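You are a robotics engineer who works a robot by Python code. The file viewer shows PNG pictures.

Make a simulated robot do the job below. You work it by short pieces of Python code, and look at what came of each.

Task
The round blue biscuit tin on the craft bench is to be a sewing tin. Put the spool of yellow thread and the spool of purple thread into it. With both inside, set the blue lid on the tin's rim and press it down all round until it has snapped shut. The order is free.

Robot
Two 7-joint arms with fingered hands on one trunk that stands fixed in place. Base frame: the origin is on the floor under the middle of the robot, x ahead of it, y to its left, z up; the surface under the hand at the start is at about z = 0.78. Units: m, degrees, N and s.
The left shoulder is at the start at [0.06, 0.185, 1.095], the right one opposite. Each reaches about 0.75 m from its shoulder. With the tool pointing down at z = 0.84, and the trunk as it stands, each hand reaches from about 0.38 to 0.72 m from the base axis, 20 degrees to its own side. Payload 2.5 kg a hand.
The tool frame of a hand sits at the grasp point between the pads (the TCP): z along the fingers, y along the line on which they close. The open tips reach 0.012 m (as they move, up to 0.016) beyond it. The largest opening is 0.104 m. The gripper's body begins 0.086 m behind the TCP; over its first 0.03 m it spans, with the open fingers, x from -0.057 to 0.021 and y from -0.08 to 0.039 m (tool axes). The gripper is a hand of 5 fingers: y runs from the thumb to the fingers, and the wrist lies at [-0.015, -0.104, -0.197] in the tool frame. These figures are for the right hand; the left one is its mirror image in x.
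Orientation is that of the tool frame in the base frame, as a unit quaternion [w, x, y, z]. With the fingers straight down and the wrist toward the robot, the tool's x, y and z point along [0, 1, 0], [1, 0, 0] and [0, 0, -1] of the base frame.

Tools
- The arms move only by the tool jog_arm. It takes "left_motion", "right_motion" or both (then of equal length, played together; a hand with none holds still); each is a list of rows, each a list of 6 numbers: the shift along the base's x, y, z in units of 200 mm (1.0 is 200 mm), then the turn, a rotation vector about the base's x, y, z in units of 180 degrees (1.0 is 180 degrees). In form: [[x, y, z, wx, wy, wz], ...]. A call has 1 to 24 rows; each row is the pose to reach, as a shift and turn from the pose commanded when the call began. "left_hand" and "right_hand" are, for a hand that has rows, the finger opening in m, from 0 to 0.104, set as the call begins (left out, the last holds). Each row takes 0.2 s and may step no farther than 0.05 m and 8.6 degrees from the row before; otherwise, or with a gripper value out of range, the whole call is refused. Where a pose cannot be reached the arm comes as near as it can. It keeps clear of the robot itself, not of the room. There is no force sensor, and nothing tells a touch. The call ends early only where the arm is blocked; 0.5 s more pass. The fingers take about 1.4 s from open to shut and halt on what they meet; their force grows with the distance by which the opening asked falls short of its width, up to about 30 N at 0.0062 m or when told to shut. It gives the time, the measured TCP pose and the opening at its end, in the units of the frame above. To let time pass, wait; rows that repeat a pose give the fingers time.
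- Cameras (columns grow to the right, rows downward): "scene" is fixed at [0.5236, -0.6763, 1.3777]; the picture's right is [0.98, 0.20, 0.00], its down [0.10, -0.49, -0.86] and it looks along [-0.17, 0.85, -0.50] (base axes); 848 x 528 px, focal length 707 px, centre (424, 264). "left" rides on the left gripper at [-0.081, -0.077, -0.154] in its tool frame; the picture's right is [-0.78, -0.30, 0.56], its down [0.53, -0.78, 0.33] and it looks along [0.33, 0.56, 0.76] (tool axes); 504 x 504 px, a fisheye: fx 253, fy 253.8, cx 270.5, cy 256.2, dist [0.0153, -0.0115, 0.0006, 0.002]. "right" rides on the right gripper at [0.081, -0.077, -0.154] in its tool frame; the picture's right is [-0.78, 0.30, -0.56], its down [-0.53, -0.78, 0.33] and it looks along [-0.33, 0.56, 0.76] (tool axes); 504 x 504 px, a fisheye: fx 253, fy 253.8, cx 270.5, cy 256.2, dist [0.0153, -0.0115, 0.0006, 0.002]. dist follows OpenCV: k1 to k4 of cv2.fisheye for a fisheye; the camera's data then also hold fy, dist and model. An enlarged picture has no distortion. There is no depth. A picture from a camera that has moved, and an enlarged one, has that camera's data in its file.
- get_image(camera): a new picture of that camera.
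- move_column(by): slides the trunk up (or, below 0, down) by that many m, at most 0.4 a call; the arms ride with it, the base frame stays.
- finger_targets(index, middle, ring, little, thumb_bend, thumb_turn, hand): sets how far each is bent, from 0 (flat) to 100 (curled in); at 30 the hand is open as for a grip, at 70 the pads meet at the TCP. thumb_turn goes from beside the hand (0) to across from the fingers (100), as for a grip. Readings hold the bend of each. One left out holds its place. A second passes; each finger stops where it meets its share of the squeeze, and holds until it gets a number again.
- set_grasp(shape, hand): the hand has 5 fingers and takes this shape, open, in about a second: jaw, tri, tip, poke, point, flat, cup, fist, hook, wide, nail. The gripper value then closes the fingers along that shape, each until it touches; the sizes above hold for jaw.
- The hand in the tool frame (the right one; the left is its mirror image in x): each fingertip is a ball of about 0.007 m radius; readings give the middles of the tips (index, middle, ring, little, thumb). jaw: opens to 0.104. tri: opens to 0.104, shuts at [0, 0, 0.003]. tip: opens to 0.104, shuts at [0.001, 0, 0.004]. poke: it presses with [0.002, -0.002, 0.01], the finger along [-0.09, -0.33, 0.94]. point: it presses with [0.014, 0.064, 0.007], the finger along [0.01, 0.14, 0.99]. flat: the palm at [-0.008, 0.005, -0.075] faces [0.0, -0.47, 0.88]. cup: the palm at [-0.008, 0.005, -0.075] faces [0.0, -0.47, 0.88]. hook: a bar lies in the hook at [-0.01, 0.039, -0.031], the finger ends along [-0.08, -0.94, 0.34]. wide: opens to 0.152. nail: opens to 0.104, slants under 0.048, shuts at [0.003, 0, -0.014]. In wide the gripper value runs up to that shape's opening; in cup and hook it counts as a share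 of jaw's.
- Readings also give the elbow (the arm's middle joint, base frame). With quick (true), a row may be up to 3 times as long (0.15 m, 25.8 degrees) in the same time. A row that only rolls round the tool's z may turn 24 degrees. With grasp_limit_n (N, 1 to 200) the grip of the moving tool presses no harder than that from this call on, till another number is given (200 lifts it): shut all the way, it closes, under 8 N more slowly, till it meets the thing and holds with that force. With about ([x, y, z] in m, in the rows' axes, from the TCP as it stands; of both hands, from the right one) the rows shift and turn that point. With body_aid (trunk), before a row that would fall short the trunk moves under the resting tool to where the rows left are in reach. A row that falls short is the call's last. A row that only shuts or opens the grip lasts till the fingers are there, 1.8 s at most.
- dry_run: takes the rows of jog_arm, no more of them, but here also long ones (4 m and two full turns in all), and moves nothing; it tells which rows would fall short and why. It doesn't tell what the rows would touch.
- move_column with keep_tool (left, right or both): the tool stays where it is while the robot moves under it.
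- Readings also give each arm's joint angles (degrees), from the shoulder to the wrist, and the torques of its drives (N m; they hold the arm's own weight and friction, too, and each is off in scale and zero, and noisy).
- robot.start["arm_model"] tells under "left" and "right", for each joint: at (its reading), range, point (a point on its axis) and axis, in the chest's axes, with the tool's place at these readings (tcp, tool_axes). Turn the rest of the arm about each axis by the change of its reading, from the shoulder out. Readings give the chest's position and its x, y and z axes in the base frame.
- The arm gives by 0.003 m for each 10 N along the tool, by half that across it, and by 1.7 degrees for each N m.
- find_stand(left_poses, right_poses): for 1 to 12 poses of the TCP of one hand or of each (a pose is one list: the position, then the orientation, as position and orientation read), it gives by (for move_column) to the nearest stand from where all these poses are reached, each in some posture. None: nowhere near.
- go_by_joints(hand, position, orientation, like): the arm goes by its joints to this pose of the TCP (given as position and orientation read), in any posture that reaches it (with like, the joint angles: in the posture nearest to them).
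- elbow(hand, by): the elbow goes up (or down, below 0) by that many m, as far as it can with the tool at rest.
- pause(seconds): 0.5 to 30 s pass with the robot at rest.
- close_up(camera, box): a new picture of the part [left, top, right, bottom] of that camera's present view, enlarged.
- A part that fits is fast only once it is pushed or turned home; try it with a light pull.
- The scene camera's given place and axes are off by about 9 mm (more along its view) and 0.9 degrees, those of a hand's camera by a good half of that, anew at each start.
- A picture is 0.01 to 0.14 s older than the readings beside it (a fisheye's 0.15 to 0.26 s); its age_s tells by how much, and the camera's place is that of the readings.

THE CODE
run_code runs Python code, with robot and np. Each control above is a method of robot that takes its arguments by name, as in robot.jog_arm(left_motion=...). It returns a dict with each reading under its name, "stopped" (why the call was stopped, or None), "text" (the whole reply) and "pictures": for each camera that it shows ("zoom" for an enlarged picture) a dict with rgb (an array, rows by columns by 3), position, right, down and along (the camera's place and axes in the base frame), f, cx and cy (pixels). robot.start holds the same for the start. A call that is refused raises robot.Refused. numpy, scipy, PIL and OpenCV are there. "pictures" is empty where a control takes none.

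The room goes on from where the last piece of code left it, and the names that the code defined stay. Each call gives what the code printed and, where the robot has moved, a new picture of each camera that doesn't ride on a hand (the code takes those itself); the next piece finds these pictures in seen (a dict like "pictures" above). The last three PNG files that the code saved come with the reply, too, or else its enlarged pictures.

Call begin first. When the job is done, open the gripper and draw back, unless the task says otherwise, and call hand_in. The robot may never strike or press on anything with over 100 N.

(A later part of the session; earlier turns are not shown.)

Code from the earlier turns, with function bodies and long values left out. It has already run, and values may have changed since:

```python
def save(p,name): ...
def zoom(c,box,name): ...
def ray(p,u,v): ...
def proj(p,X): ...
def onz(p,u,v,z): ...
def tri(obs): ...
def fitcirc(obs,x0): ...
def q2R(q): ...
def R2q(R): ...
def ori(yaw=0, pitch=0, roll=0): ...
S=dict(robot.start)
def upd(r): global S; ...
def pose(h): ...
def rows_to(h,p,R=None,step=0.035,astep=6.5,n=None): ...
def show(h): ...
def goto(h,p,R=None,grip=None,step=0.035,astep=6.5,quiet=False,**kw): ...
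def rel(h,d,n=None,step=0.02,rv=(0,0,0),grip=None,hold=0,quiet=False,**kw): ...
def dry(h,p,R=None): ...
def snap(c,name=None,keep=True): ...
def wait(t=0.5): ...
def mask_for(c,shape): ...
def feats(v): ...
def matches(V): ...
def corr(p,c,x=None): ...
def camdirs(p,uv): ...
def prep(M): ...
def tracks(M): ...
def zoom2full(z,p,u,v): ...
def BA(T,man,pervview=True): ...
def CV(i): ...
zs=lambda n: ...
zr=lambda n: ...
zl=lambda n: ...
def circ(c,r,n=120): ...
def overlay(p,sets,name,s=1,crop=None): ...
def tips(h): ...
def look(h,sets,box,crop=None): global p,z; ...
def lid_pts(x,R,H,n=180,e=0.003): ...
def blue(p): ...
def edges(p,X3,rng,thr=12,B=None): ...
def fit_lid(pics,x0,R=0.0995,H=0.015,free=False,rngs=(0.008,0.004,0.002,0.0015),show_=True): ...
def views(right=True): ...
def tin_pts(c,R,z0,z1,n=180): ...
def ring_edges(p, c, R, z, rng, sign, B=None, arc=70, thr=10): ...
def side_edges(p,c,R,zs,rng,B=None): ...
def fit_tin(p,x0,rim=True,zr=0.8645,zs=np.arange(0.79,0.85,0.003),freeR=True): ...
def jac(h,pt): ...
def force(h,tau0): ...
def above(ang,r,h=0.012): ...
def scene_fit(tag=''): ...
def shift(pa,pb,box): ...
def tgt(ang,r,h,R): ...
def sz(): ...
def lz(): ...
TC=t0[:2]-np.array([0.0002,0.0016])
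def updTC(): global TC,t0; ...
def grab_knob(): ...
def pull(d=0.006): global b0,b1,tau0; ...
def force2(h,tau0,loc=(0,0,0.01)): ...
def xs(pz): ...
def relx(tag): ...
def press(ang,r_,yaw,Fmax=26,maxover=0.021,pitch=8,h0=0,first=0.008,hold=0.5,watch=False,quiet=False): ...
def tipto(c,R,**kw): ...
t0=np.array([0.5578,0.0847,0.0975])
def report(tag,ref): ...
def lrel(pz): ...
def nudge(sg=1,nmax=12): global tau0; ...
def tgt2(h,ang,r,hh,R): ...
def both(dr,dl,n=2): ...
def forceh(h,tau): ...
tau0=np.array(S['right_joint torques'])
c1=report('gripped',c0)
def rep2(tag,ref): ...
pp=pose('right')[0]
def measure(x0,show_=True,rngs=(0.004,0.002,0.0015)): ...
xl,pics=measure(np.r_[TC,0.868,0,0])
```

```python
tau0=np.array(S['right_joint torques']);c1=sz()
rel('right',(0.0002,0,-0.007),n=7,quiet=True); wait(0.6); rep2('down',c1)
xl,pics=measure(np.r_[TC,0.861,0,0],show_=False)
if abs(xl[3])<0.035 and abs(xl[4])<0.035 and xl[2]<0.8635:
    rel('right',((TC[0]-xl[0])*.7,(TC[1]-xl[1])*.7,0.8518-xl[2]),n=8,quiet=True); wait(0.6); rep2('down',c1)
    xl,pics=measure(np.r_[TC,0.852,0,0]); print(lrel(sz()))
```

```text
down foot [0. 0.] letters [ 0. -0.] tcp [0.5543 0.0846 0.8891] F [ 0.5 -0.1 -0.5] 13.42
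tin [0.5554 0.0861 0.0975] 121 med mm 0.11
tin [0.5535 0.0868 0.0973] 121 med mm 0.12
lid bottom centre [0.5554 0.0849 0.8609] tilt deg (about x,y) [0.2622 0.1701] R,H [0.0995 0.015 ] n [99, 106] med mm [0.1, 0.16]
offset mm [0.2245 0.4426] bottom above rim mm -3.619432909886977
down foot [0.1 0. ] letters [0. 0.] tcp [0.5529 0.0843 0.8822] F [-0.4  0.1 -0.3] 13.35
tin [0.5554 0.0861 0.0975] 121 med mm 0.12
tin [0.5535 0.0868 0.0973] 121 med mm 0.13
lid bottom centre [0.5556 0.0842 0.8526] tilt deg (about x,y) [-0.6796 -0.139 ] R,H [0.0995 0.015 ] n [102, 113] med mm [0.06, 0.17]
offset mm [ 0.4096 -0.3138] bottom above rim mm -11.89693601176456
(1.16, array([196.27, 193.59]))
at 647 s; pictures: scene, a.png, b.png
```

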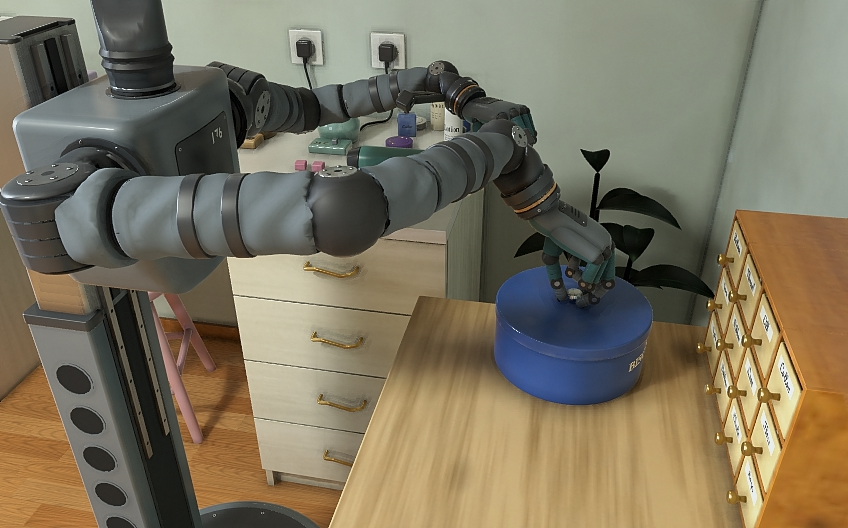

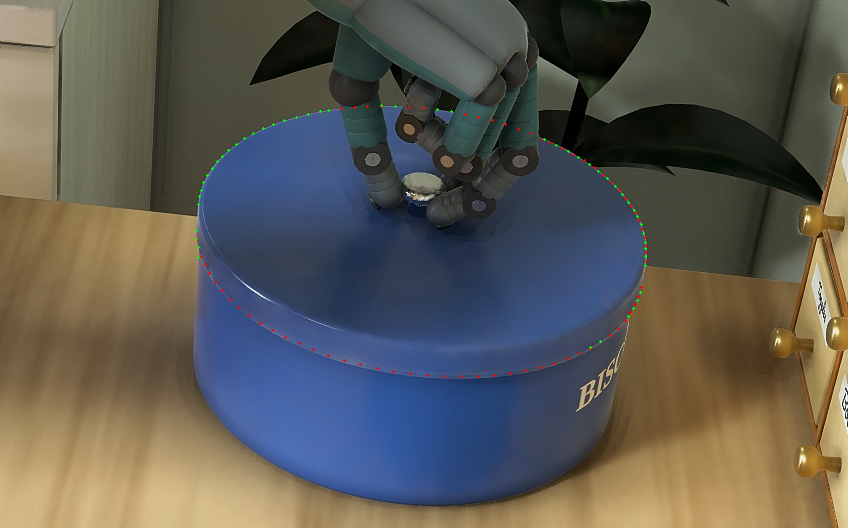

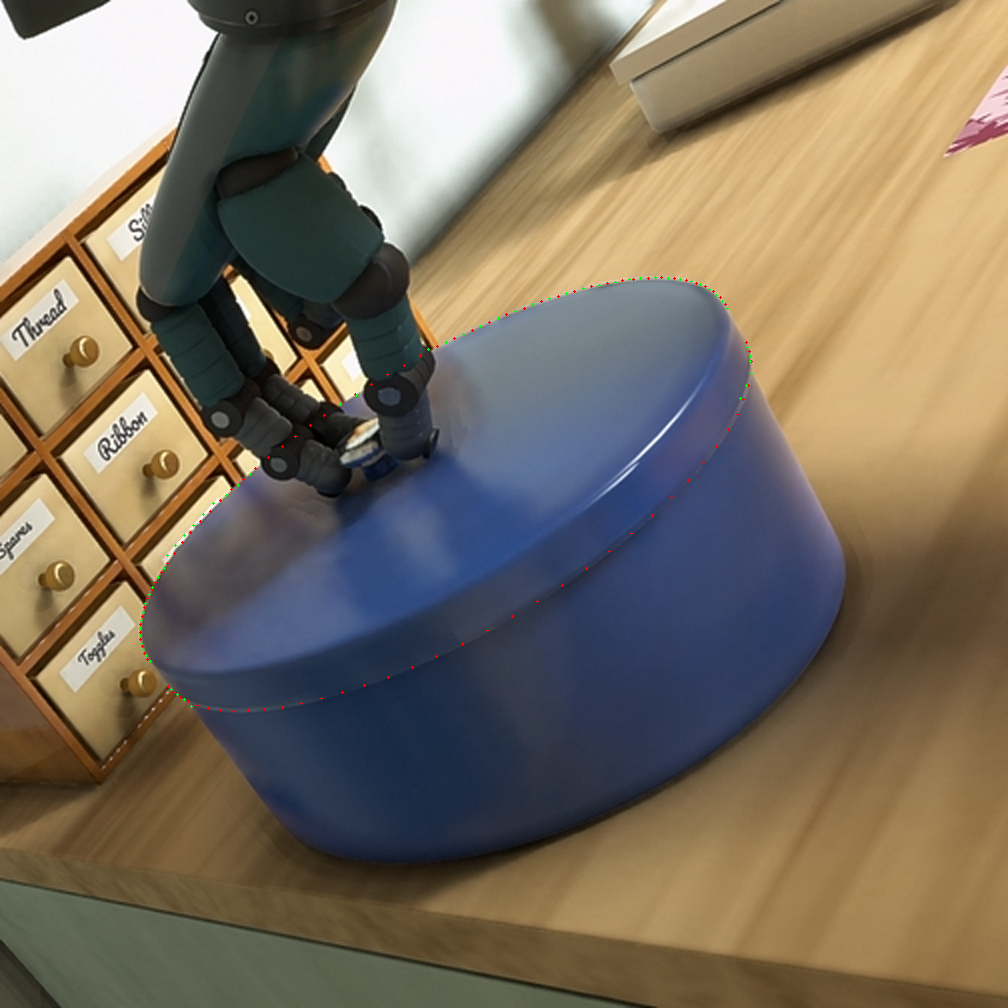

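```python
rel('right',(-0.0005,0,-0.001),n=2,quiet=True); wait(0.5); print(lrel(sz()))
rel('right',(0,0,0),n=1,grip=0.042,quiet=True); wait(); print(lrel(sz()))
rel('right',(0,0,0.05),step=0.012,quiet=True); wait(1.0)
upd(robot.set_grasp(shape='poke',hand='right')); wait()
a=lrel(sz());print(a)
sg=-1 if a[0]>0.5 else 1
nudge(sg)
a=lrel(sz());sg=-1 if a[0]>0.5 else 1
nudge(sg)
save(sz(),'a.png')
```

```text
(0.76, array([195.36, 193.62]))
(0.9, array([195.64, 193.57]))
(0.9, array([195.66, 193.58]))
tin [0.5554 0.0862 0.0975] 121 med mm 0.11
nudge -1 (0.89, array([195.66, 193.62])) [0.5756 0.0844 0.883 ]
   (0.88, array([195.64, 193.61])) [0.5752 0.0847 0.8821] [ 0.1  0.5 -0.5]
   (0.88, array([195.63, 193.6 ])) [0.5738 0.0844 0.8816] [-0.   0.4 -0.5]
   (0.9, array([195.65, 193.59])) [0.5727 0.0834 0.8832] [-0.4  1.1 -0.2]
   (0.9, array([195.62, 193.56])) [0.5718 0.083  0.8827] [ 0.3  1.3 -0.9]
   (0.89, array([195.64, 193.59])) [0.5722 0.0868 0.8819] [ 0.4  1.2 -0.5]
   (0.88, array([195.62, 193.59])) [0.5706 0.0854 0.8833] [ 0.3  1.1 -0.2]
   (0.91, array([195.62, 193.54])) [0.5691 0.086  0.884 ] [ 1.4 -0.1  0.3]
   (0.85, array([194.93, 192.98])) [0.5687 0.0861 0.8837] [2.1 0.9 1.1]
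   (0.83, array([194.87, 192.96])) [0.5708 0.0865 0.8822] [2.6 2.  1.4]
   (0.78, array([192.83, 191.02])) [0.5691 0.0848 0.8818] [3.  1.6 0.6]
end (0.83, array([192.99, 191.09]))
tin [0.5542 0.0858 0.0975] 121 med mm 0.11
nudge -1 (0.8, array([192.97, 191.13])) [0.5755 0.084  0.8794]
   (0.82, array([192.96, 191.08])) [0.5736 0.0838 0.8782] [ 0.8  0.6 -0.7]
   (0.8, array([192.96, 191.13])) [0.5729 0.0837 0.8782] [-0.   0.5  0.1]
   (0.8, array([192.97, 191.13])) [0.5741 0.0831 0.8794] [ 0.7  1.3 -1.3]
   (0.79, array([192.97, 191.15])) [0.5715 0.084  0.8795] [ 0.3 -0.  -0.4]
   (0.8, array([192.94, 191.11])) [0.5719 0.0807 0.8764] [ 0.1  0.4 -0.4]
   (0.8, array([192.96, 191.13])) [0.571  0.0828 0.8767] [ 0.6  1.1 -0.6]
   (0.8, array([192.95, 191.1 ])) [0.5698 0.0835 0.8787] [ 0.1 -0.   0.4]
   (0.78, array([192.91, 191.11])) [0.5707 0.083  0.8781] [ 0.2  0.6 -0.1]
   (0.78, array([192.86, 191.06])) [0.5694 0.083  0.8771] [ 2.7  0.6 -0.3]
   (0.76, array([186.96, 185.21])) [0.5658 0.0827 0.8781] [ 1.9  0.  -1.1]
end (0.79, array([186.97, 185.16]))
at 693 s; pictures: scene, a.png
```

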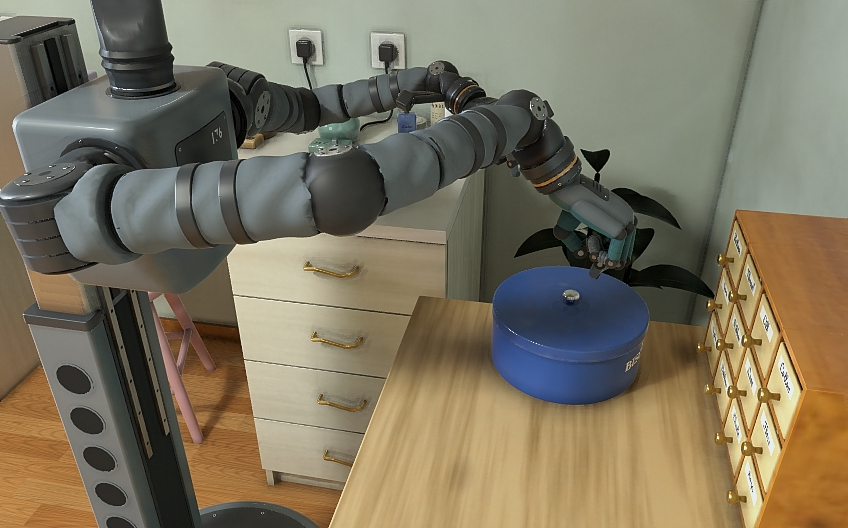

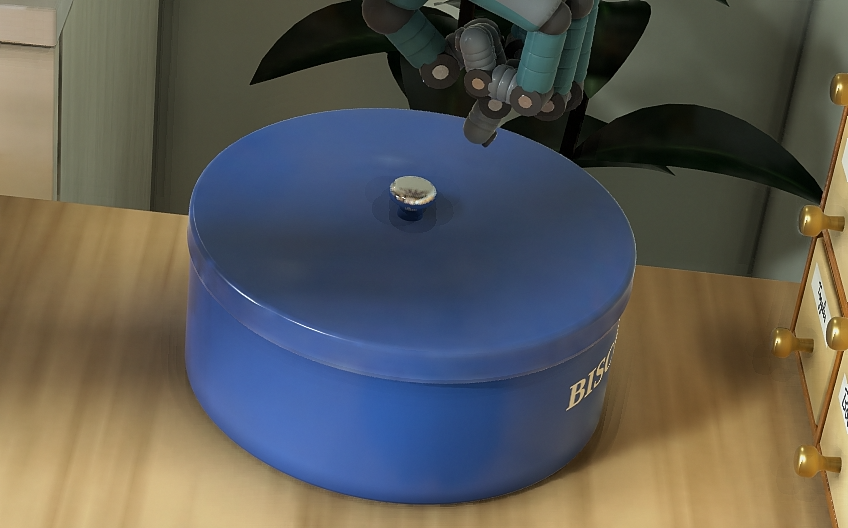

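```python
updTC()
goto('right',(TC[0]-0.0003,TC[1]+0.0003,0.935),ori(0),step=0.02,quiet=True)
upd(robot.set_grasp(shape='tri',hand='right'))
rel('right',(0,0,0),n=1,grip=0.040,quiet=True)
goto('right',(TC[0]-0.0003,TC[1]+0.0003,0.897),ori(0),step=0.012,quiet=True); wait()
goto('right',(TC[0]-0.0003,TC[1]+0.0003,0.8842),ori(0),step=0.004,quiet=True); wait(); show('right')
c0=sz();print('before grip',lrel(c0))
tau0=np.array(S['right_joint torques'])
def report(tag,ref):
    c=sz()
    s1=shift(ref,c,(195,120,320,215));s4=shift(ref,c,(540,145,645,260));s2=shift(ref,c,(330,475,560,522));s3=shift(ref,c,(562,365,608,418))
    print(tag,lrel(c),'lidL',s1.round(1),'lidR',s4.round(1),'foot',s2.round(1),'letters',s3.round(1),'tcp',pose('right')[0],'F',force2('right',tau0).round(1),S['right_bend'][:2],S['right_bend'][4]);return c
rel('right',(0,0,0),n=1,grip=0.0,grasp_limit_n=6,quiet=True); wait(1.5)
c1=report('gripped',c0)
for i in range(4):
    rel('right',(0,0,0.001),n=2,quiet=True); wait(0.5); c=report('up %d'%(i+1),c0)
xl,pics=measure(np.r_[TC,0.853,0,0])
```

```text
tin [0.5514 0.0862 0.0975] 121 med mm 0.11
right t 699.8 p [0.55   0.0848 0.8843] yaw/pitch/roll [-0.2 -0.1 -0.2] gap 0.0406 stopped None q [94.5, -1.0, -95.5, 67.6, -119.4, 74.5, -105.6] chestz 1.0772
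before grip (0.76, array([186.96, 185.2 ]))
gripped (0.74, array([186.85, 185.15])) lidL [ 0.1 -0.2] lidR [-0.1 -0. ] foot [-0. -0.] letters [-0.1 -0. ] tcp [0.551  0.0839 0.8852] F [ 2.1 -0.7  0.5] [65.0, 66.0] 62.0
up 1 (0.75, array([185.94, 184.23])) lidL [-0.7 -0.2] lidR [-0.9  0. ] foot [-0.6 -0. ] letters [-1.2  0.1] tcp [0.5499 0.0843 0.887 ] F [ 0.7 -0.9 -0.5] [65.0, 66.0] 63.0
up 2 (0.72, array([185.89, 184.23])) lidL [-0.8 -0.2] lidR [-0.9  0. ] foot [-0.7 -0.2] letters [-1.3 -0.1] tcp [0.5498 0.0848 0.8875] F [ 1.6 -1.8 -0.4] [65.0, 66.0] 63.0
up 3 (0.73, array([185.83, 184.15])) lidL [-1.  -0.3] lidR [-1. -0.] foot [-0.7 -0.2] letters [-1.3 -0.1] tcp [0.5519 0.0841 0.8882] F [ 0.9 -0.7  0.6] [66.0, 68.0] 63.0
up 4 (0.74, array([185.84, 184.14])) lidL [-1.  -0.2] lidR [-1. -0.] foot [-0.8 -0.2] letters [-1.3 -0.2] tcp [0.5509 0.0836 0.8877] F [-1.1 -0.8  0.5] [67.0, 68.0] 64.0
tin [0.5509 0.0862 0.0975] 121 med mm 0.12
tin [0.549  0.0871 0.0973] 121 med mm 0.1
lid bottom centre [0.5515 0.0843 0.8502] tilt deg (about x,y) [-0.2214 -0.0219] R,H [0.0995 0.015 ] n [99, 100] med mm [0.1, 0.11]
offset mm [ 0.3375 -0.2687] bottom above rim mm -14.34062652873136
at 709 s; pictures: scene, a.png, b.png
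```

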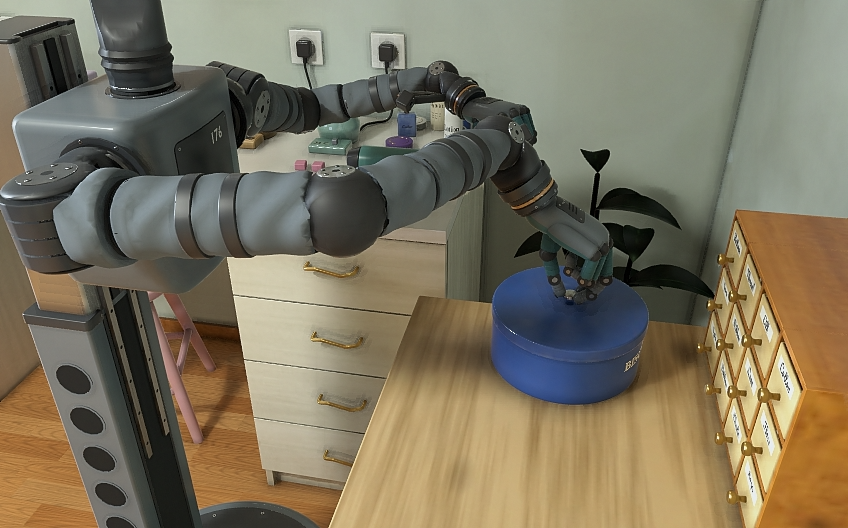

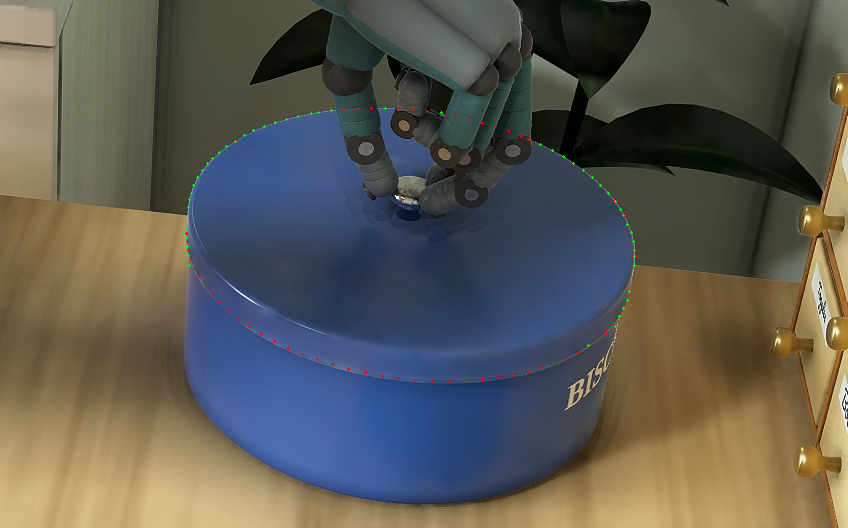

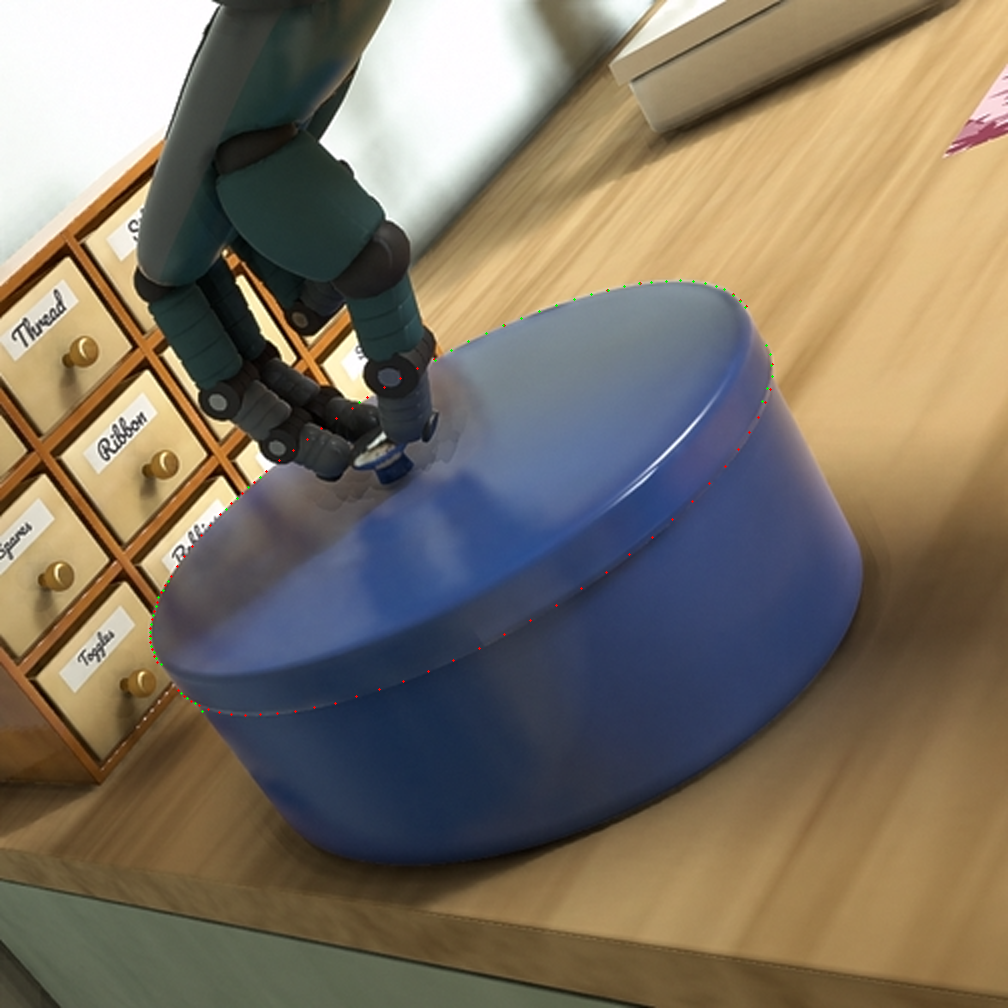

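```python
rel('right',(0,0,0),n=1,grip=0.040,quiet=True); wait()
updTC()
goto('right',(TC[0]-0.0003,TC[1]+0.0003,0.8826),ori(0),step=0.004,quiet=True); wait(); show('right')
c0=sz();print('before grip',lrel(c0))
tau0=np.array(S['right_joint torques'])
rel('right',(0,0,0),n=1,grip=0.0,grasp_limit_n=7,quiet=True); wait(1.5)
c1=report('gripped',c0)
for i in range(5):
    rel('right',(0,0,0.0008),n=2,quiet=True); wait(0.5); c=report('up %d'%(i+1),c0)
xl,pics=measure(np.r_[TC,0.853,0,0])
```

```text
tin [0.5509 0.0862 0.0975] 121 med mm 0.11
right t 712.5 p [0.5514 0.0852 0.8834] yaw/pitch/roll [ 0.2 -0.2 -0.3] gap 0.0408 stopped None q [94.5, -1.0, -95.5, 67.3, -119.3, 74.1, -106.2] chestz 1.0773
before grip (0.74, array([185.84, 184.15]))
gripped (0.71, array([185.76, 184.14])) lidL [-0.  -0.1] lidR [-0.2 -0.1] foot [-0.1 -0. ] letters [-0.1  0. ] tcp [0.5514 0.0852 0.8845] F [ 1.4  1.8 -0.5] [65.0, 66.0] 62.0
up 1 (0.71, array([185.69, 184.05])) lidL [-0.1 -0. ] lidR [-0.2 -0. ] foot [-0.1  0. ] letters [-0.1  0. ] tcp [0.5513 0.085  0.8843] F [ 1.4  1.4 -1.1] [66.0, 66.0] 63.0
up 2 (1.17, array([186.04, 183.34])) lidL [ 0.3 -1.3] lidR [ 6.1 -0.5] foot [-0.4  0.2] letters [-1.1  0.4] tcp [0.551  0.0866 0.8856] F [-0.9 -0.7 -0.7] [66.0, 66.0] 63.0
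up 3 (1.26, array([186.21, 183.31])) lidL [ 0.5 -2. ] lidR [11.5 -0.5] foot [-0.4  0.2] letters [-1.   0.4] tcp [0.55   0.0869 0.8862] F [-0.7 -0.6 -1.2] [66.0, 66.0] 63.0
up 4 (1.28, array([186.28, 183.32])) lidL [ 0.4 -2.4] lidR [15.8 -0.6] foot [-0.4  0.2] letters [-1.   0.5] tcp [0.5511 0.0861 0.8868] F [ 0.3  1.4 -1.6] [66.0, 66.0] 63.0
up 5 (1.15, array([185.96, 183.32])) lidL [ 0.2 -2.4] lidR [14.5 -0.5] foot [-0.4  0.2] letters [-1.   0.5] tcp [0.5511 0.0858 0.8864] F [-0.6  0.1 -1.3] [66.0, 66.0] 62.0
tin [0.5505 0.0859 0.0975] 121 med mm 0.11
tin [0.5486 0.0867 0.0973] 121 med mm 0.11
lid bottom centre [0.5514 0.0848 0.8532] tilt deg (about x,y) [ 0.3078 -1.7202] R,H [0.0995 0.015 ] n [98, 113] med mm [0.08, 0.13]
offset mm [0.7475 0.1906] bottom above rim mm -11.322277282146963
at 721 s; pictures: scene, a.png, b.png
```

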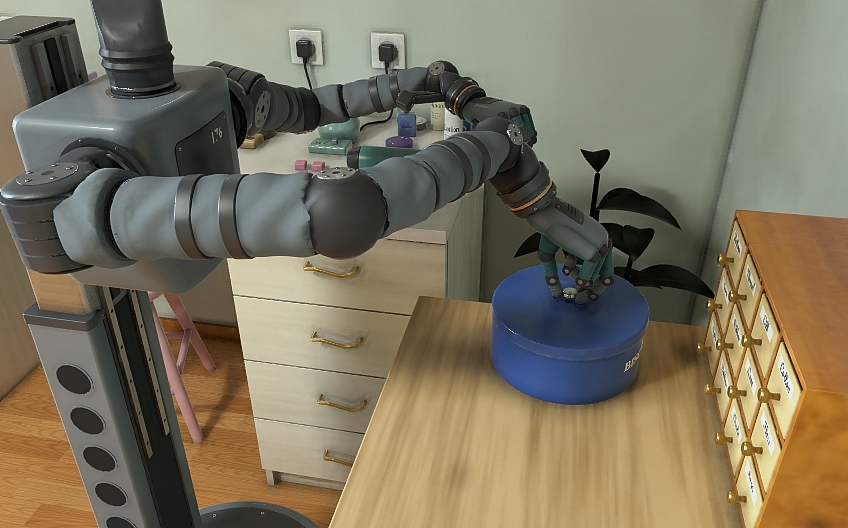

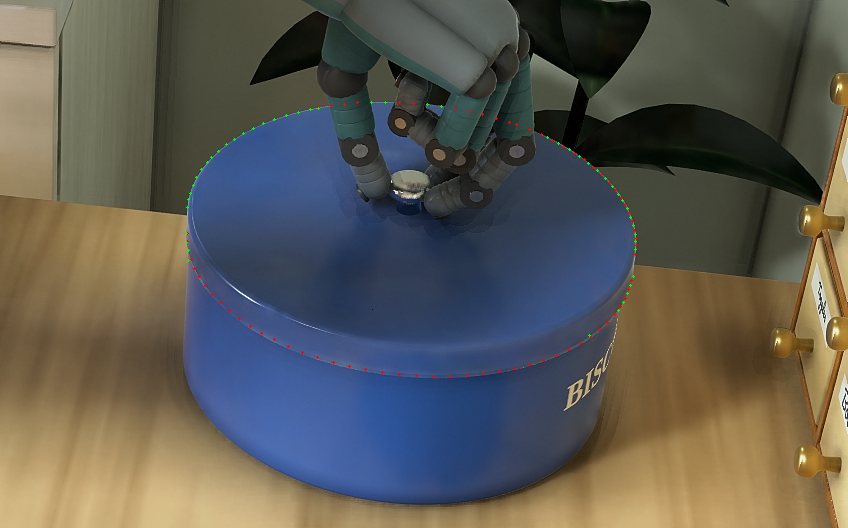

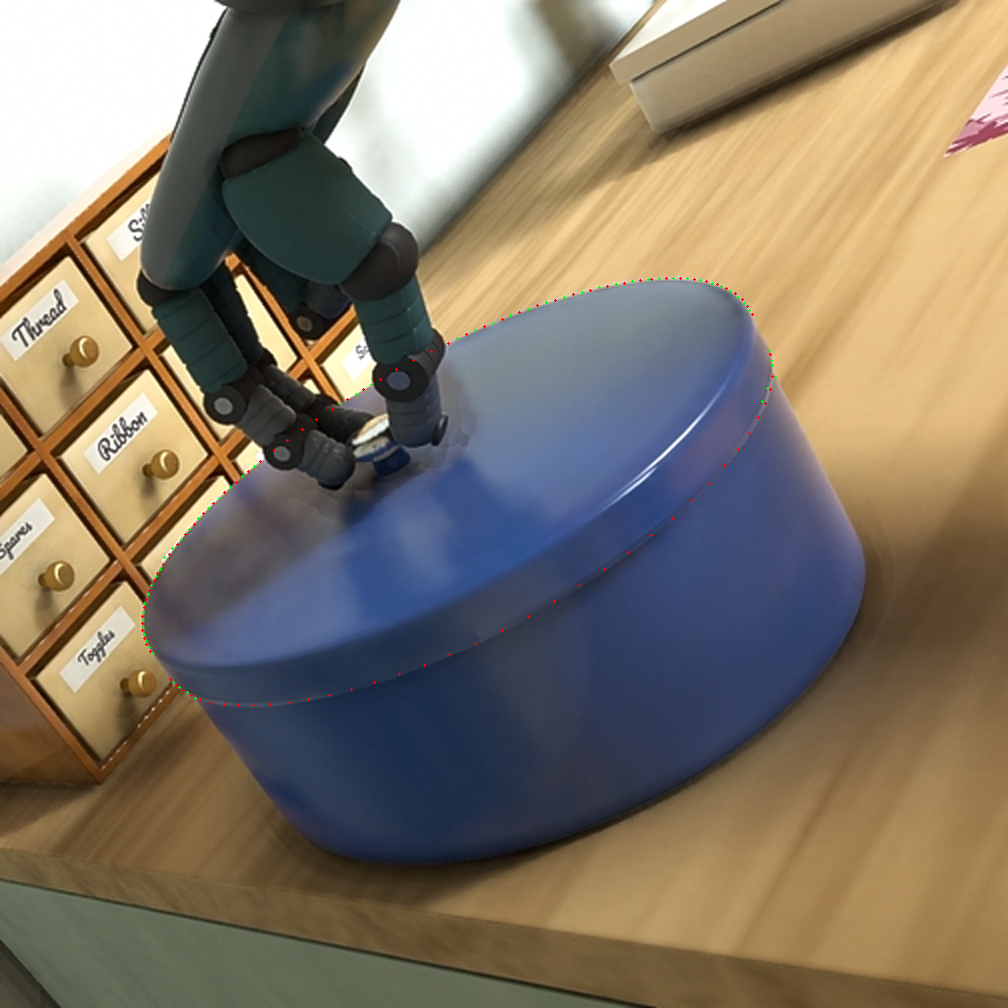

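```python
for i in range(3):
    rel('right',(-0.0002,0,-0.0008),n=2,quiet=True); wait(0.5); c=report('down %d'%(i+1),c0)
rel('right',(0,0,0),n=1,grip=0.042,quiet=True); wait(); report('opened',c0)
rel('right',(0,0,0.05),step=0.012,quiet=True); wait(1.0)
xl,pics=measure(np.r_[TC,0.851,0,0],show_=False)
upd(robot.set_grasp(shape='poke',hand='right')); wait()
a=lrel(sz());print(a)
sg=-1 if a[0]>0.5 else 1
nudge(sg)
a=lrel(sz());sg=-1 if a[0]>0.5 else 1
nudge(sg)
save(sz(),'a.png')
```

```text
down 1 (0.87, array([185.33, 183.32])) lidL [-0.6 -1.7] lidR [12.6 -0.4] foot [-0.3  0.2] letters [-1.   0.4] tcp [0.5508 0.0856 0.8863] F [-0.6  0.4 -1.2] [66.0, 66.0] 62.0
down 2 (1.0, array([185.64, 183.35])) lidL [-0.3 -1.5] lidR [ 3.4 -0.8] foot [-0.3  0.2] letters [-1.   0.4] tcp [0.5512 0.0859 0.8853] F [-0.1  0.5 -1.3] [66.0, 66.0] 62.0
down 3 (0.32, array([184.05, 183.33])) lidL [-1.7 -1.2] lidR [ 4.4 -0.7] foot [-0.3  0.2] letters [-1.   0.4] tcp [0.5507 0.0845 0.8855] F [-0.3  0.4 -1. ] [66.0, 66.0] 62.0
opened (-0.3, array([182.64, 183.33])) lidL [-4.   0.6] lidR [-3.  0.] foot [-0.4  0.2] letters [-1.   0.4] tcp [0.5506 0.0846 0.8858] F [-0.2  0.5 -0.5] [54.0, 54.0] 53.0
tin [0.5505 0.0859 0.0975] 121 med mm 0.12
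tin [0.5486 0.0866 0.0973] 121 med mm 0.13
lid bottom centre [0.55   0.0842 0.8502] tilt deg (about x,y) [-0.1768  0.0657] R,H [0.0995 0.015 ] n [122, 117] med mm [0.1, 0.13]
offset mm [-0.6749 -0.4168] bottom above rim mm -14.327746027158694
(-0.27, array([182.67, 183.28]))
tin [0.5505 0.0859 0.0974] 121 med mm 0.11
nudge 1 (-0.31, array([182.61, 183.31])) [0.5284 0.083  0.8793]
   (-0.3, array([182.61, 183.29])) [0.5311 0.0831 0.8816] [-0.   0.3  0.1]
   (-0.29, array([182.61, 183.27])) [0.5314 0.0839 0.8792] [ 0.6  0.6 -0.2]
   (0.28, array([183.95, 183.31])) [0.5332 0.0844 0.8808] [ 0.6  1.5 -0.7]
end (0.28, array([184.  , 183.36]))
tin [0.5505 0.0859 0.0975] 121 med mm 0.12
nudge 1 (0.3, array([184.01, 183.32])) [0.5293 0.0847 0.8811]
   (0.32, array([184.  , 183.27])) [0.5292 0.0843 0.88  ] [ 0.3 -0.3 -0.2]
   (0.31, array([184.  , 183.29])) [0.5321 0.0821 0.8795] [-0.6 -0.5  0.8]
   (0.29, array([184.01, 183.33])) [0.5316 0.0848 0.8803] [ 0.2 -0.4  0.3]
   (0.64, array([184.77, 183.31])) [0.5317 0.0851 0.8782] [-0.1  1.  -0.1]
   (0.9, array([185.41, 183.34])) [0.5331 0.0832 0.8795] [-3.4 -0.7  1.7]
end (0.99, array([185.63, 183.36]))
at 754 s; pictures: scene, a.png
```

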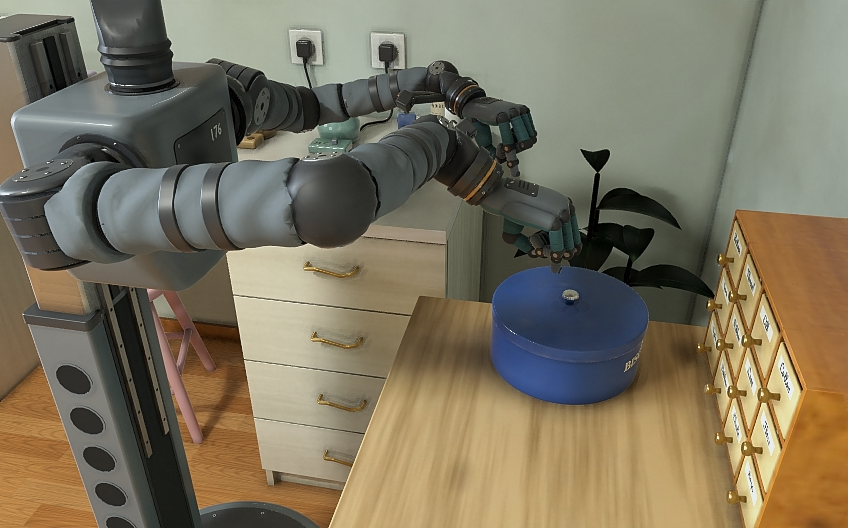

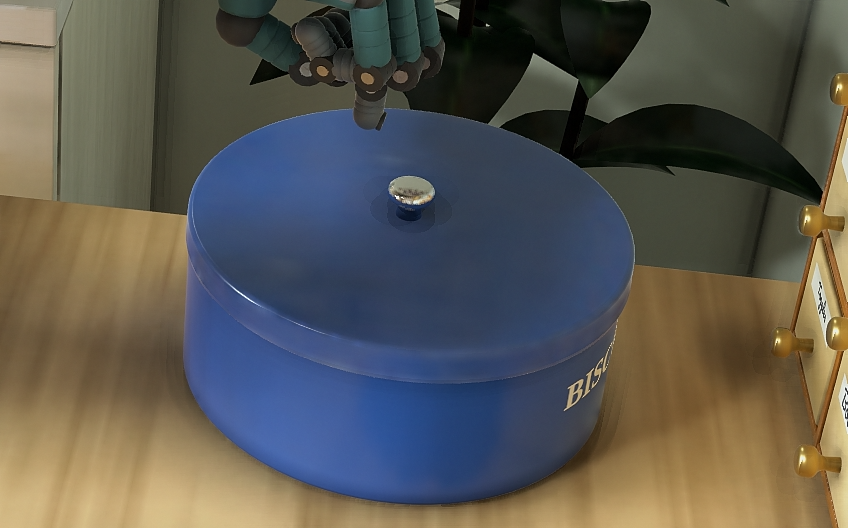

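```python
nudge(-1)
save(sz(),'a.png')
```

```text
tin [0.5506 0.0859 0.0975] 121 med mm 0.11
nudge -1 (0.99, array([185.64, 183.37])) [0.5713 0.0846 0.8799]
   (0.99, array([185.62, 183.34])) [0.571  0.0821 0.88  ] [-0.5  0.5  0.1]
   (0.98, array([185.62, 183.36])) [0.5687 0.0837 0.8799] [-0.3 -0.2  0.6]
   (0.99, array([185.63, 183.35])) [0.5684 0.084  0.8801] [-0.3  0.4  0.5]
   (0.96, array([185.62, 183.4 ])) [0.5682 0.0836 0.88  ] [ 1.5  1.  -0.8]
   (0.97, array([185.59, 183.36])) [0.5678 0.0833 0.8811] [2.3 0.8 0.8]
   (1.01, array([183.51, 181.18])) [0.5659 0.0817 0.8793] [2.2 0.5 1.4]
end (1.04, array([183.52, 181.13]))
at 768 s; pictures: scene, a.png
```

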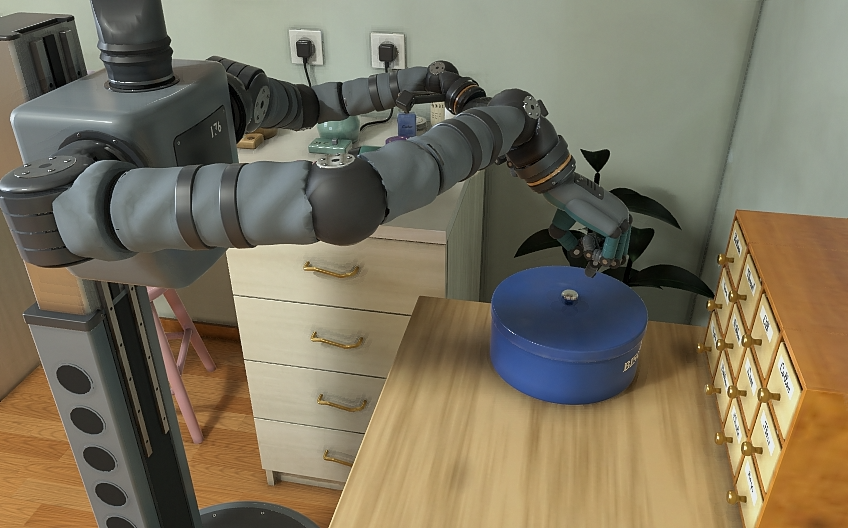

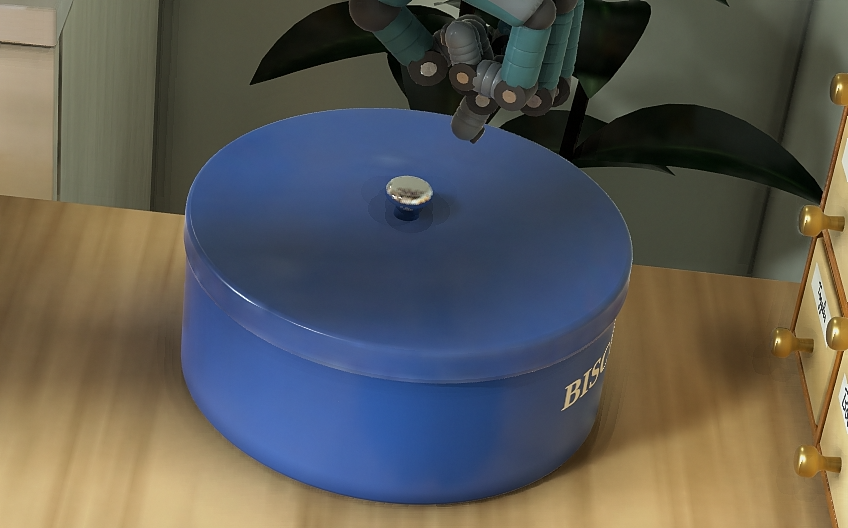

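```python
updTC()
goto('right',(TC[0]-0.0003,TC[1]+0.0003,0.935),ori(0),step=0.02,quiet=True)
upd(robot.set_grasp(shape='tri',hand='right'))
rel('right',(0,0,0),n=1,grip=0.040,quiet=True)
goto('right',(TC[0]-0.0003,TC[1]+0.0003,0.897),ori(0),step=0.012,quiet=True); wait()
goto('right',(TC[0]-0.0003,TC[1]+0.0003,0.8824),ori(0),step=0.004,quiet=True); wait(); show('right')
c0=sz();print('before grip',lrel(c0))
tau0=np.array(S['right_joint torques'])
rel('right',(0,0,0),n=1,grip=0.0,grasp_limit_n=7,quiet=True); wait(1.5)
c1=report('gripped',c0)
rel('right',(0,0,0.003),n=4,quiet=True); wait(0.5); report('up',c0)
rel('right',(-0.0008,0,-0.0024),n=4,quiet=True); wait(0.5); report('down',c0)
rel('right',(0,0,0),n=1,grip=0.042,quiet=True); wait(); report('opened',c0)
rel('right',(0,0,0.05),step=0.012,quiet=True); wait(1.0)
updTC();xl,pics=measure(np.r_[TC,0.851,0,0]);print(lrel(sz()))
```

```text
tin [0.5496 0.0858 0.0975] 121 med mm 0.12
right t 775.2 p [0.5494 0.0853 0.8832] yaw/pitch/roll [ 0.1 -0.1  0.1] gap 0.0393 stopped None q [91.3, -0.5, -92.5, 67.9, -123.1, 75.4, -106.4] chestz 1.0849
before grip (1.02, array([183.49, 181.15]))
gripped (1.02, array([183.5 , 181.17])) lidL [ 0.1 -0.1] lidR [ 0. -0.] foot [0. 0.] letters [ 0. -0.] tcp [0.5515 0.086  0.8828] F [-0.9 -1.1 -0. ] [65.0, 66.0] 64.0
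up (1.37, array([184.1 , 180.95])) lidL [-0.9 -1.8] lidR [ 2.6 -0.7] foot [-0.2 -0.9] letters [-0.4 -0.7] tcp [0.5497 0.0864 0.8857] F [-0.9 -0.2 -0.3] [66.0, 67.0] 64.0
down (0.38, array([181.84, 180.97])) lidL [-1.7 -1.3] lidR [ 1.7 -0.5] foot [-0.2 -0.8] letters [-0.4 -0.7] tcp [0.5496 0.0857 0.8836] F [-0.2 -0.7 -0.2] [65.0, 67.0] 64.0
opened (-0.05, array([180.84, 180.96])) lidL [-4.7  0.3] lidR [-2.4 -0.4] foot [-0.2 -0.8] letters [-0.4 -0.7] tcp [0.5495 0.0859 0.884 ] F [-0.2 -0.7  1.1] [53.0, 54.0] 52.0
tin [0.5494 0.0863 0.0975] 121 med mm 0.11
tin [0.5494 0.0863 0.0975] 121 med mm 0.11
tin [0.5476 0.087  0.0973] 121 med mm 0.1
lid bottom centre [0.5486 0.0848 0.8501] tilt deg (about x,y) [-0.1896  0.0528] R,H [0.0995 0.015 ] n [119, 117] med mm [0.11, 0.14]
offset mm [-0.5979  0.1528] bottom above rim mm -14.356990780059697
(-0.04, array([180.87, 180.96]))
at 786 s; pictures: scene, a.png, b.png
```

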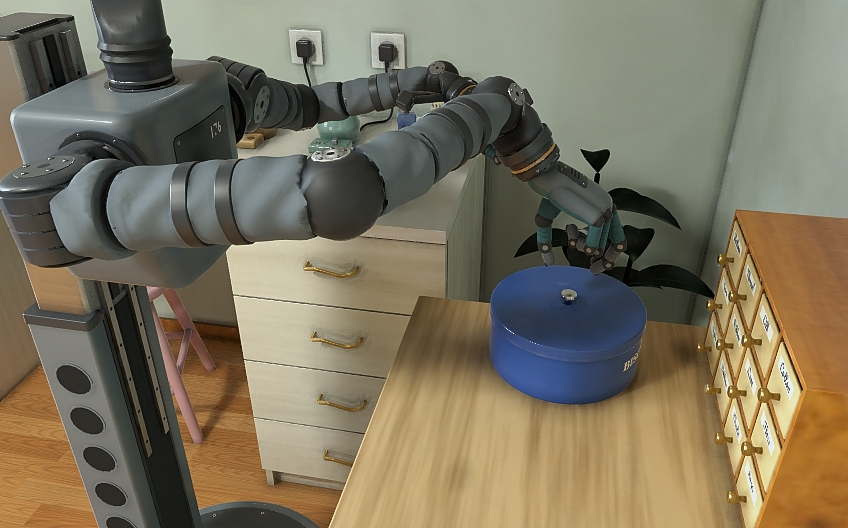

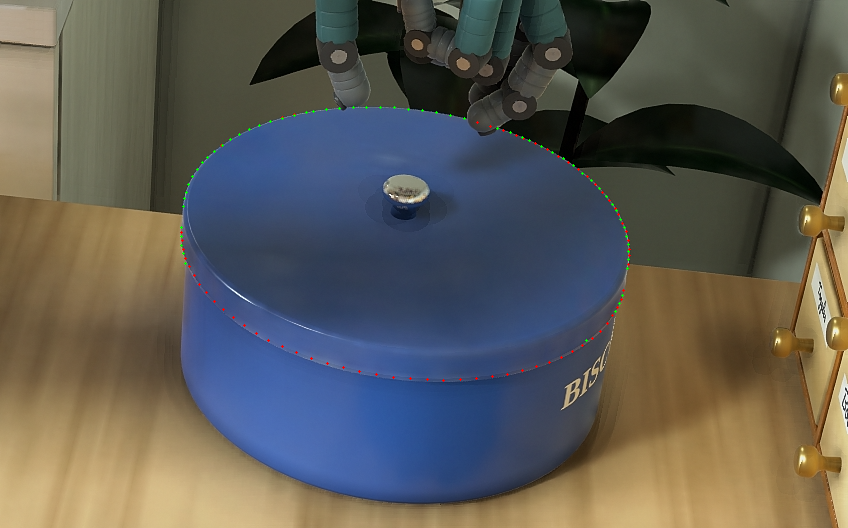

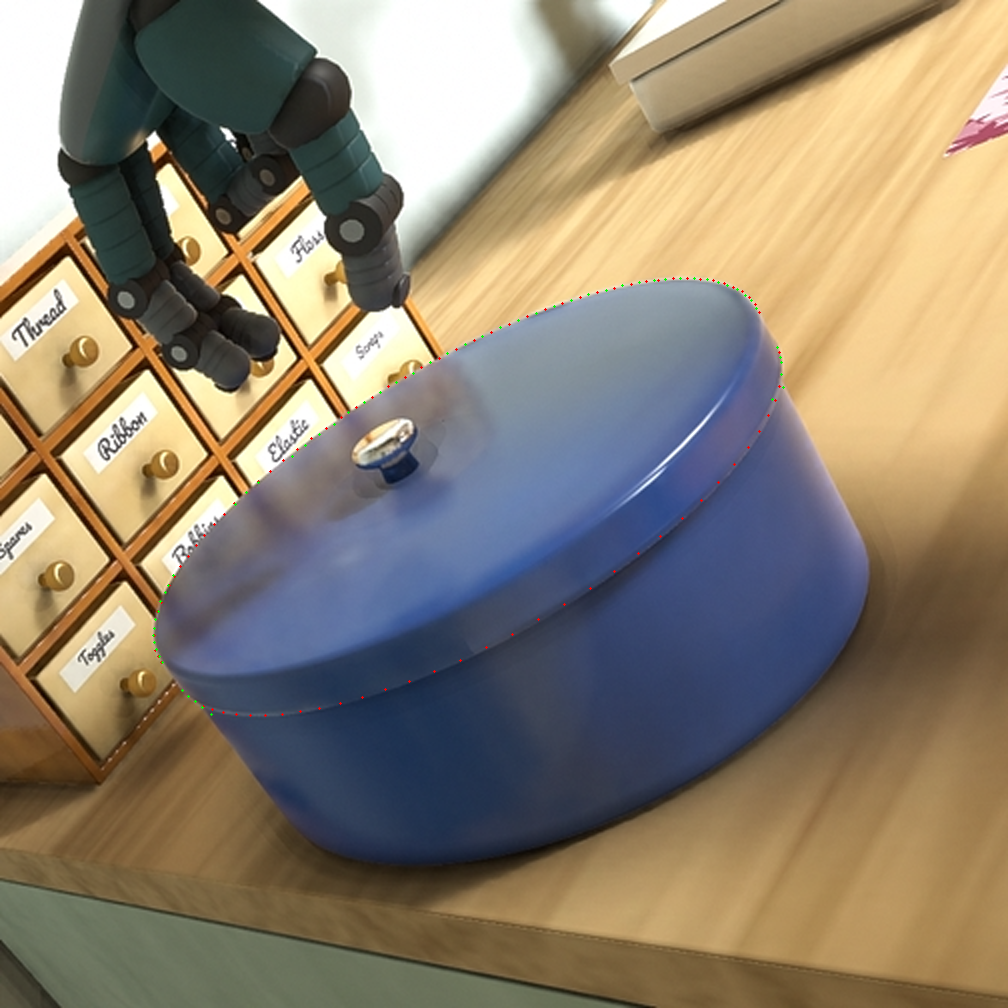

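```python
upd(robot.set_grasp(shape='poke',hand='right')); wait()
press(-90,0.030,0,Fmax=33,maxover=0.022,pitch=7,first=0.011,hold=1.5,watch=True,quiet=True)
for a in [(-90,0.083,0),(-45,0.083,10),(0,0.083,15),(45,0.082,15)]:
    updTC(); press(*a,Fmax=32,maxover=0.022,pitch=7,first=0.011,hold=1.0,watch=True,quiet=True)
save(sz(),'a.png')
```

```text
ang -90 over mm 20.0 F [-4.3 -4.5 35.8] tip [0.5492 0.0558 0.8743] bend 71.0 None (-0.09, array([180.86, 181.08]))
 after (1.1, array([183.8 , 181.28]))
tin [0.5496 0.0863 0.0975] 121 med mm 0.1
 ang -90 over mm 23.0 F [-4.9 -3.6 33.2] tip [0.5514 0.0004 0.872 ] bend 71.0 None (1.1, array([183.99, 181.46]))
 after (1.1, array([184.  , 181.48]))
tin [0.5497 0.0865 0.0975] 121 med mm 0.09
 ang -45 over mm 23.0 F [-2.8 -3.2 31.2] tip [0.6076 0.026  0.8719] bend 71.0 None (1.16, array([184.8 , 182.12]))
 after (1.12, array([186.92, 184.34]))
tin [0.551  0.0864 0.0975] 121 med mm 0.11
 ang 0 over mm 23.0 F [-2.2 -0.7 31.5] tip [0.6338 0.0838 0.8712] bend 71.0 None (1.25, array([189.33, 186.44]))
 after (1.46, array([199.18, 195.83]))
tin [0.556  0.0907 0.0974] 121 med mm 0.12
 ang 45 over mm 23.0 F [-1.7 -1.3 34.2] tip [0.6146 0.1482 0.8717] bend 71.0 None (1.58, array([198.07, 194.43]))
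 after (1.63, array([203.9 , 200.15]))
at 847 s; pictures: scene, a.png
```

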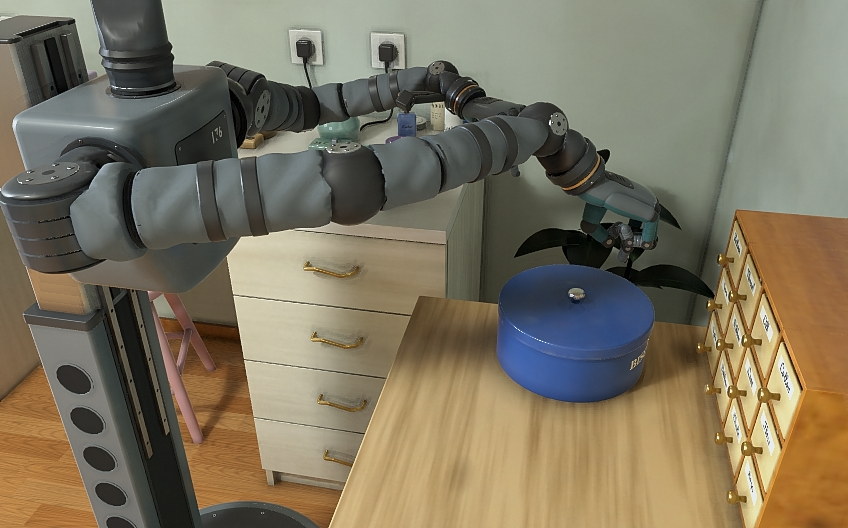

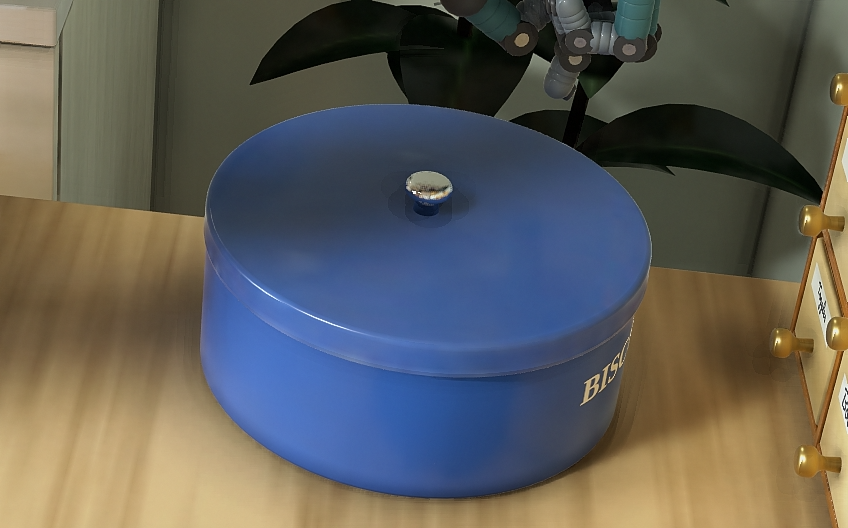

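```python
t0=np.array([0.558,0.091,0.0975])
for a in [(90,0.082,20),(135,0.083,15),(180,0.083,10),(-135,0.083,0)]:
    updTC(); press(*a,Fmax=32,maxover=0.022,pitch=7,first=0.011,hold=1.0,watch=True,quiet=True)
def nudge_up(sg=-1,nmax=9):
    global tau0
    updTC();R=ori(0,16 if sg>0 else 0)
    tipto([TC[0]-sg*0.03,TC[1],0.915],R,quiet=True)
    tipto([TC[0]-sg*0.03,TC[1],0.879],R,step=0.008,quiet=True); wait()
    t=tips('right')[0]
    rel('right',(TC[0]-sg*0.0185-t[0],TC[1]-t[1],0.8762-t[2]),n=4,quiet=True); wait(); a0=lrel(sz()); print('nudge',sg,a0,tips('right')[0])
    tau0=np.array(S['right_joint torques'])
    for i in range(nmax):
        rel('right',(sg*0.001,0,0.0004),n=2,quiet=True); wait(); a=lrel(sz()); print('  ',a,tips('right')[0],force('right',tau0).round(1))
        if abs(a[1][1]-a0[1][1])>1.5 or abs(a[0]-a0[0])>0.4: break
    rel('right',(-sg*0.008,0,0),n=3,quiet=True); rel('right',(0,0,0.04),quiet=True); wait(); print('end',lrel(sz()))
nudge_up(-1)
save(sz(),'a.png')
```

```text
tin [0.5581 0.0915 0.0975] 121 med mm 0.11
 ang 90 over mm 23.0 F [-5.2 -3.6 37.7] tip [0.5566 0.1744 0.8728] bend 70.0 None (1.59, array([200.64, 196.97]))
 after (1.48, array([200.9 , 197.49]))
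tin [0.557  0.0896 0.0974] 121 med mm 0.12
 ang 135 over mm 20.0 F [-1.6 -2.4 33.1] tip [0.4983 0.1498 0.8728] bend 71.0 None (1.38, array([197.97, 194.79]))
 after (1.24, array([196.34, 193.48]))
tin [0.5551 0.088  0.0974] 121 med mm 0.11
 ang 180 over mm 23.0 F [-2.2 -4.  37. ] tip [0.4758 0.0863 0.8731] bend 71.0 None (1.19, array([195.97, 193.23]))
 after (1.27, array([196.43, 193.51]))
tin [0.5551 0.0881 0.0974] 121 med mm 0.11
 ang -135 over mm 23.0 F [-4.  -3.2 35.6] tip [0.4946 0.0275 0.8728] bend 71.0 None (1.29, array([196.65, 193.69]))
 after (1.3, array([196.73, 193.73]))
tin [0.5553 0.0883 0.0974] 120 med mm 0.1
nudge -1 (1.28, array([196.76, 193.83])) [0.5736 0.0861 0.8769]
   (1.28, array([196.77, 193.82])) [0.5736 0.0865 0.8766] [-0.   1.5  1.2]
   (1.27, array([196.76, 193.83])) [0.5717 0.0849 0.8762] [-0.2  1.8  0.5]
   (1.26, array([196.75, 193.86])) [0.5725 0.0845 0.8761] [ 0.9  1.  -0.3]
   (1.27, array([196.73, 193.82])) [0.5698 0.0851 0.8759] [ 0.6 -0.4 -0.8]
   (1.28, array([196.64, 193.69])) [0.57   0.0869 0.8764] [ 2.7  1.6 -3.1]
   (0.1, array([178.51, 178.29])) [0.561  0.0869 0.8807] [ 2.   0.3 -3.4]
end (-0.05, array([178.12, 178.24]))
at 913 s; pictures: scene, a.png
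```

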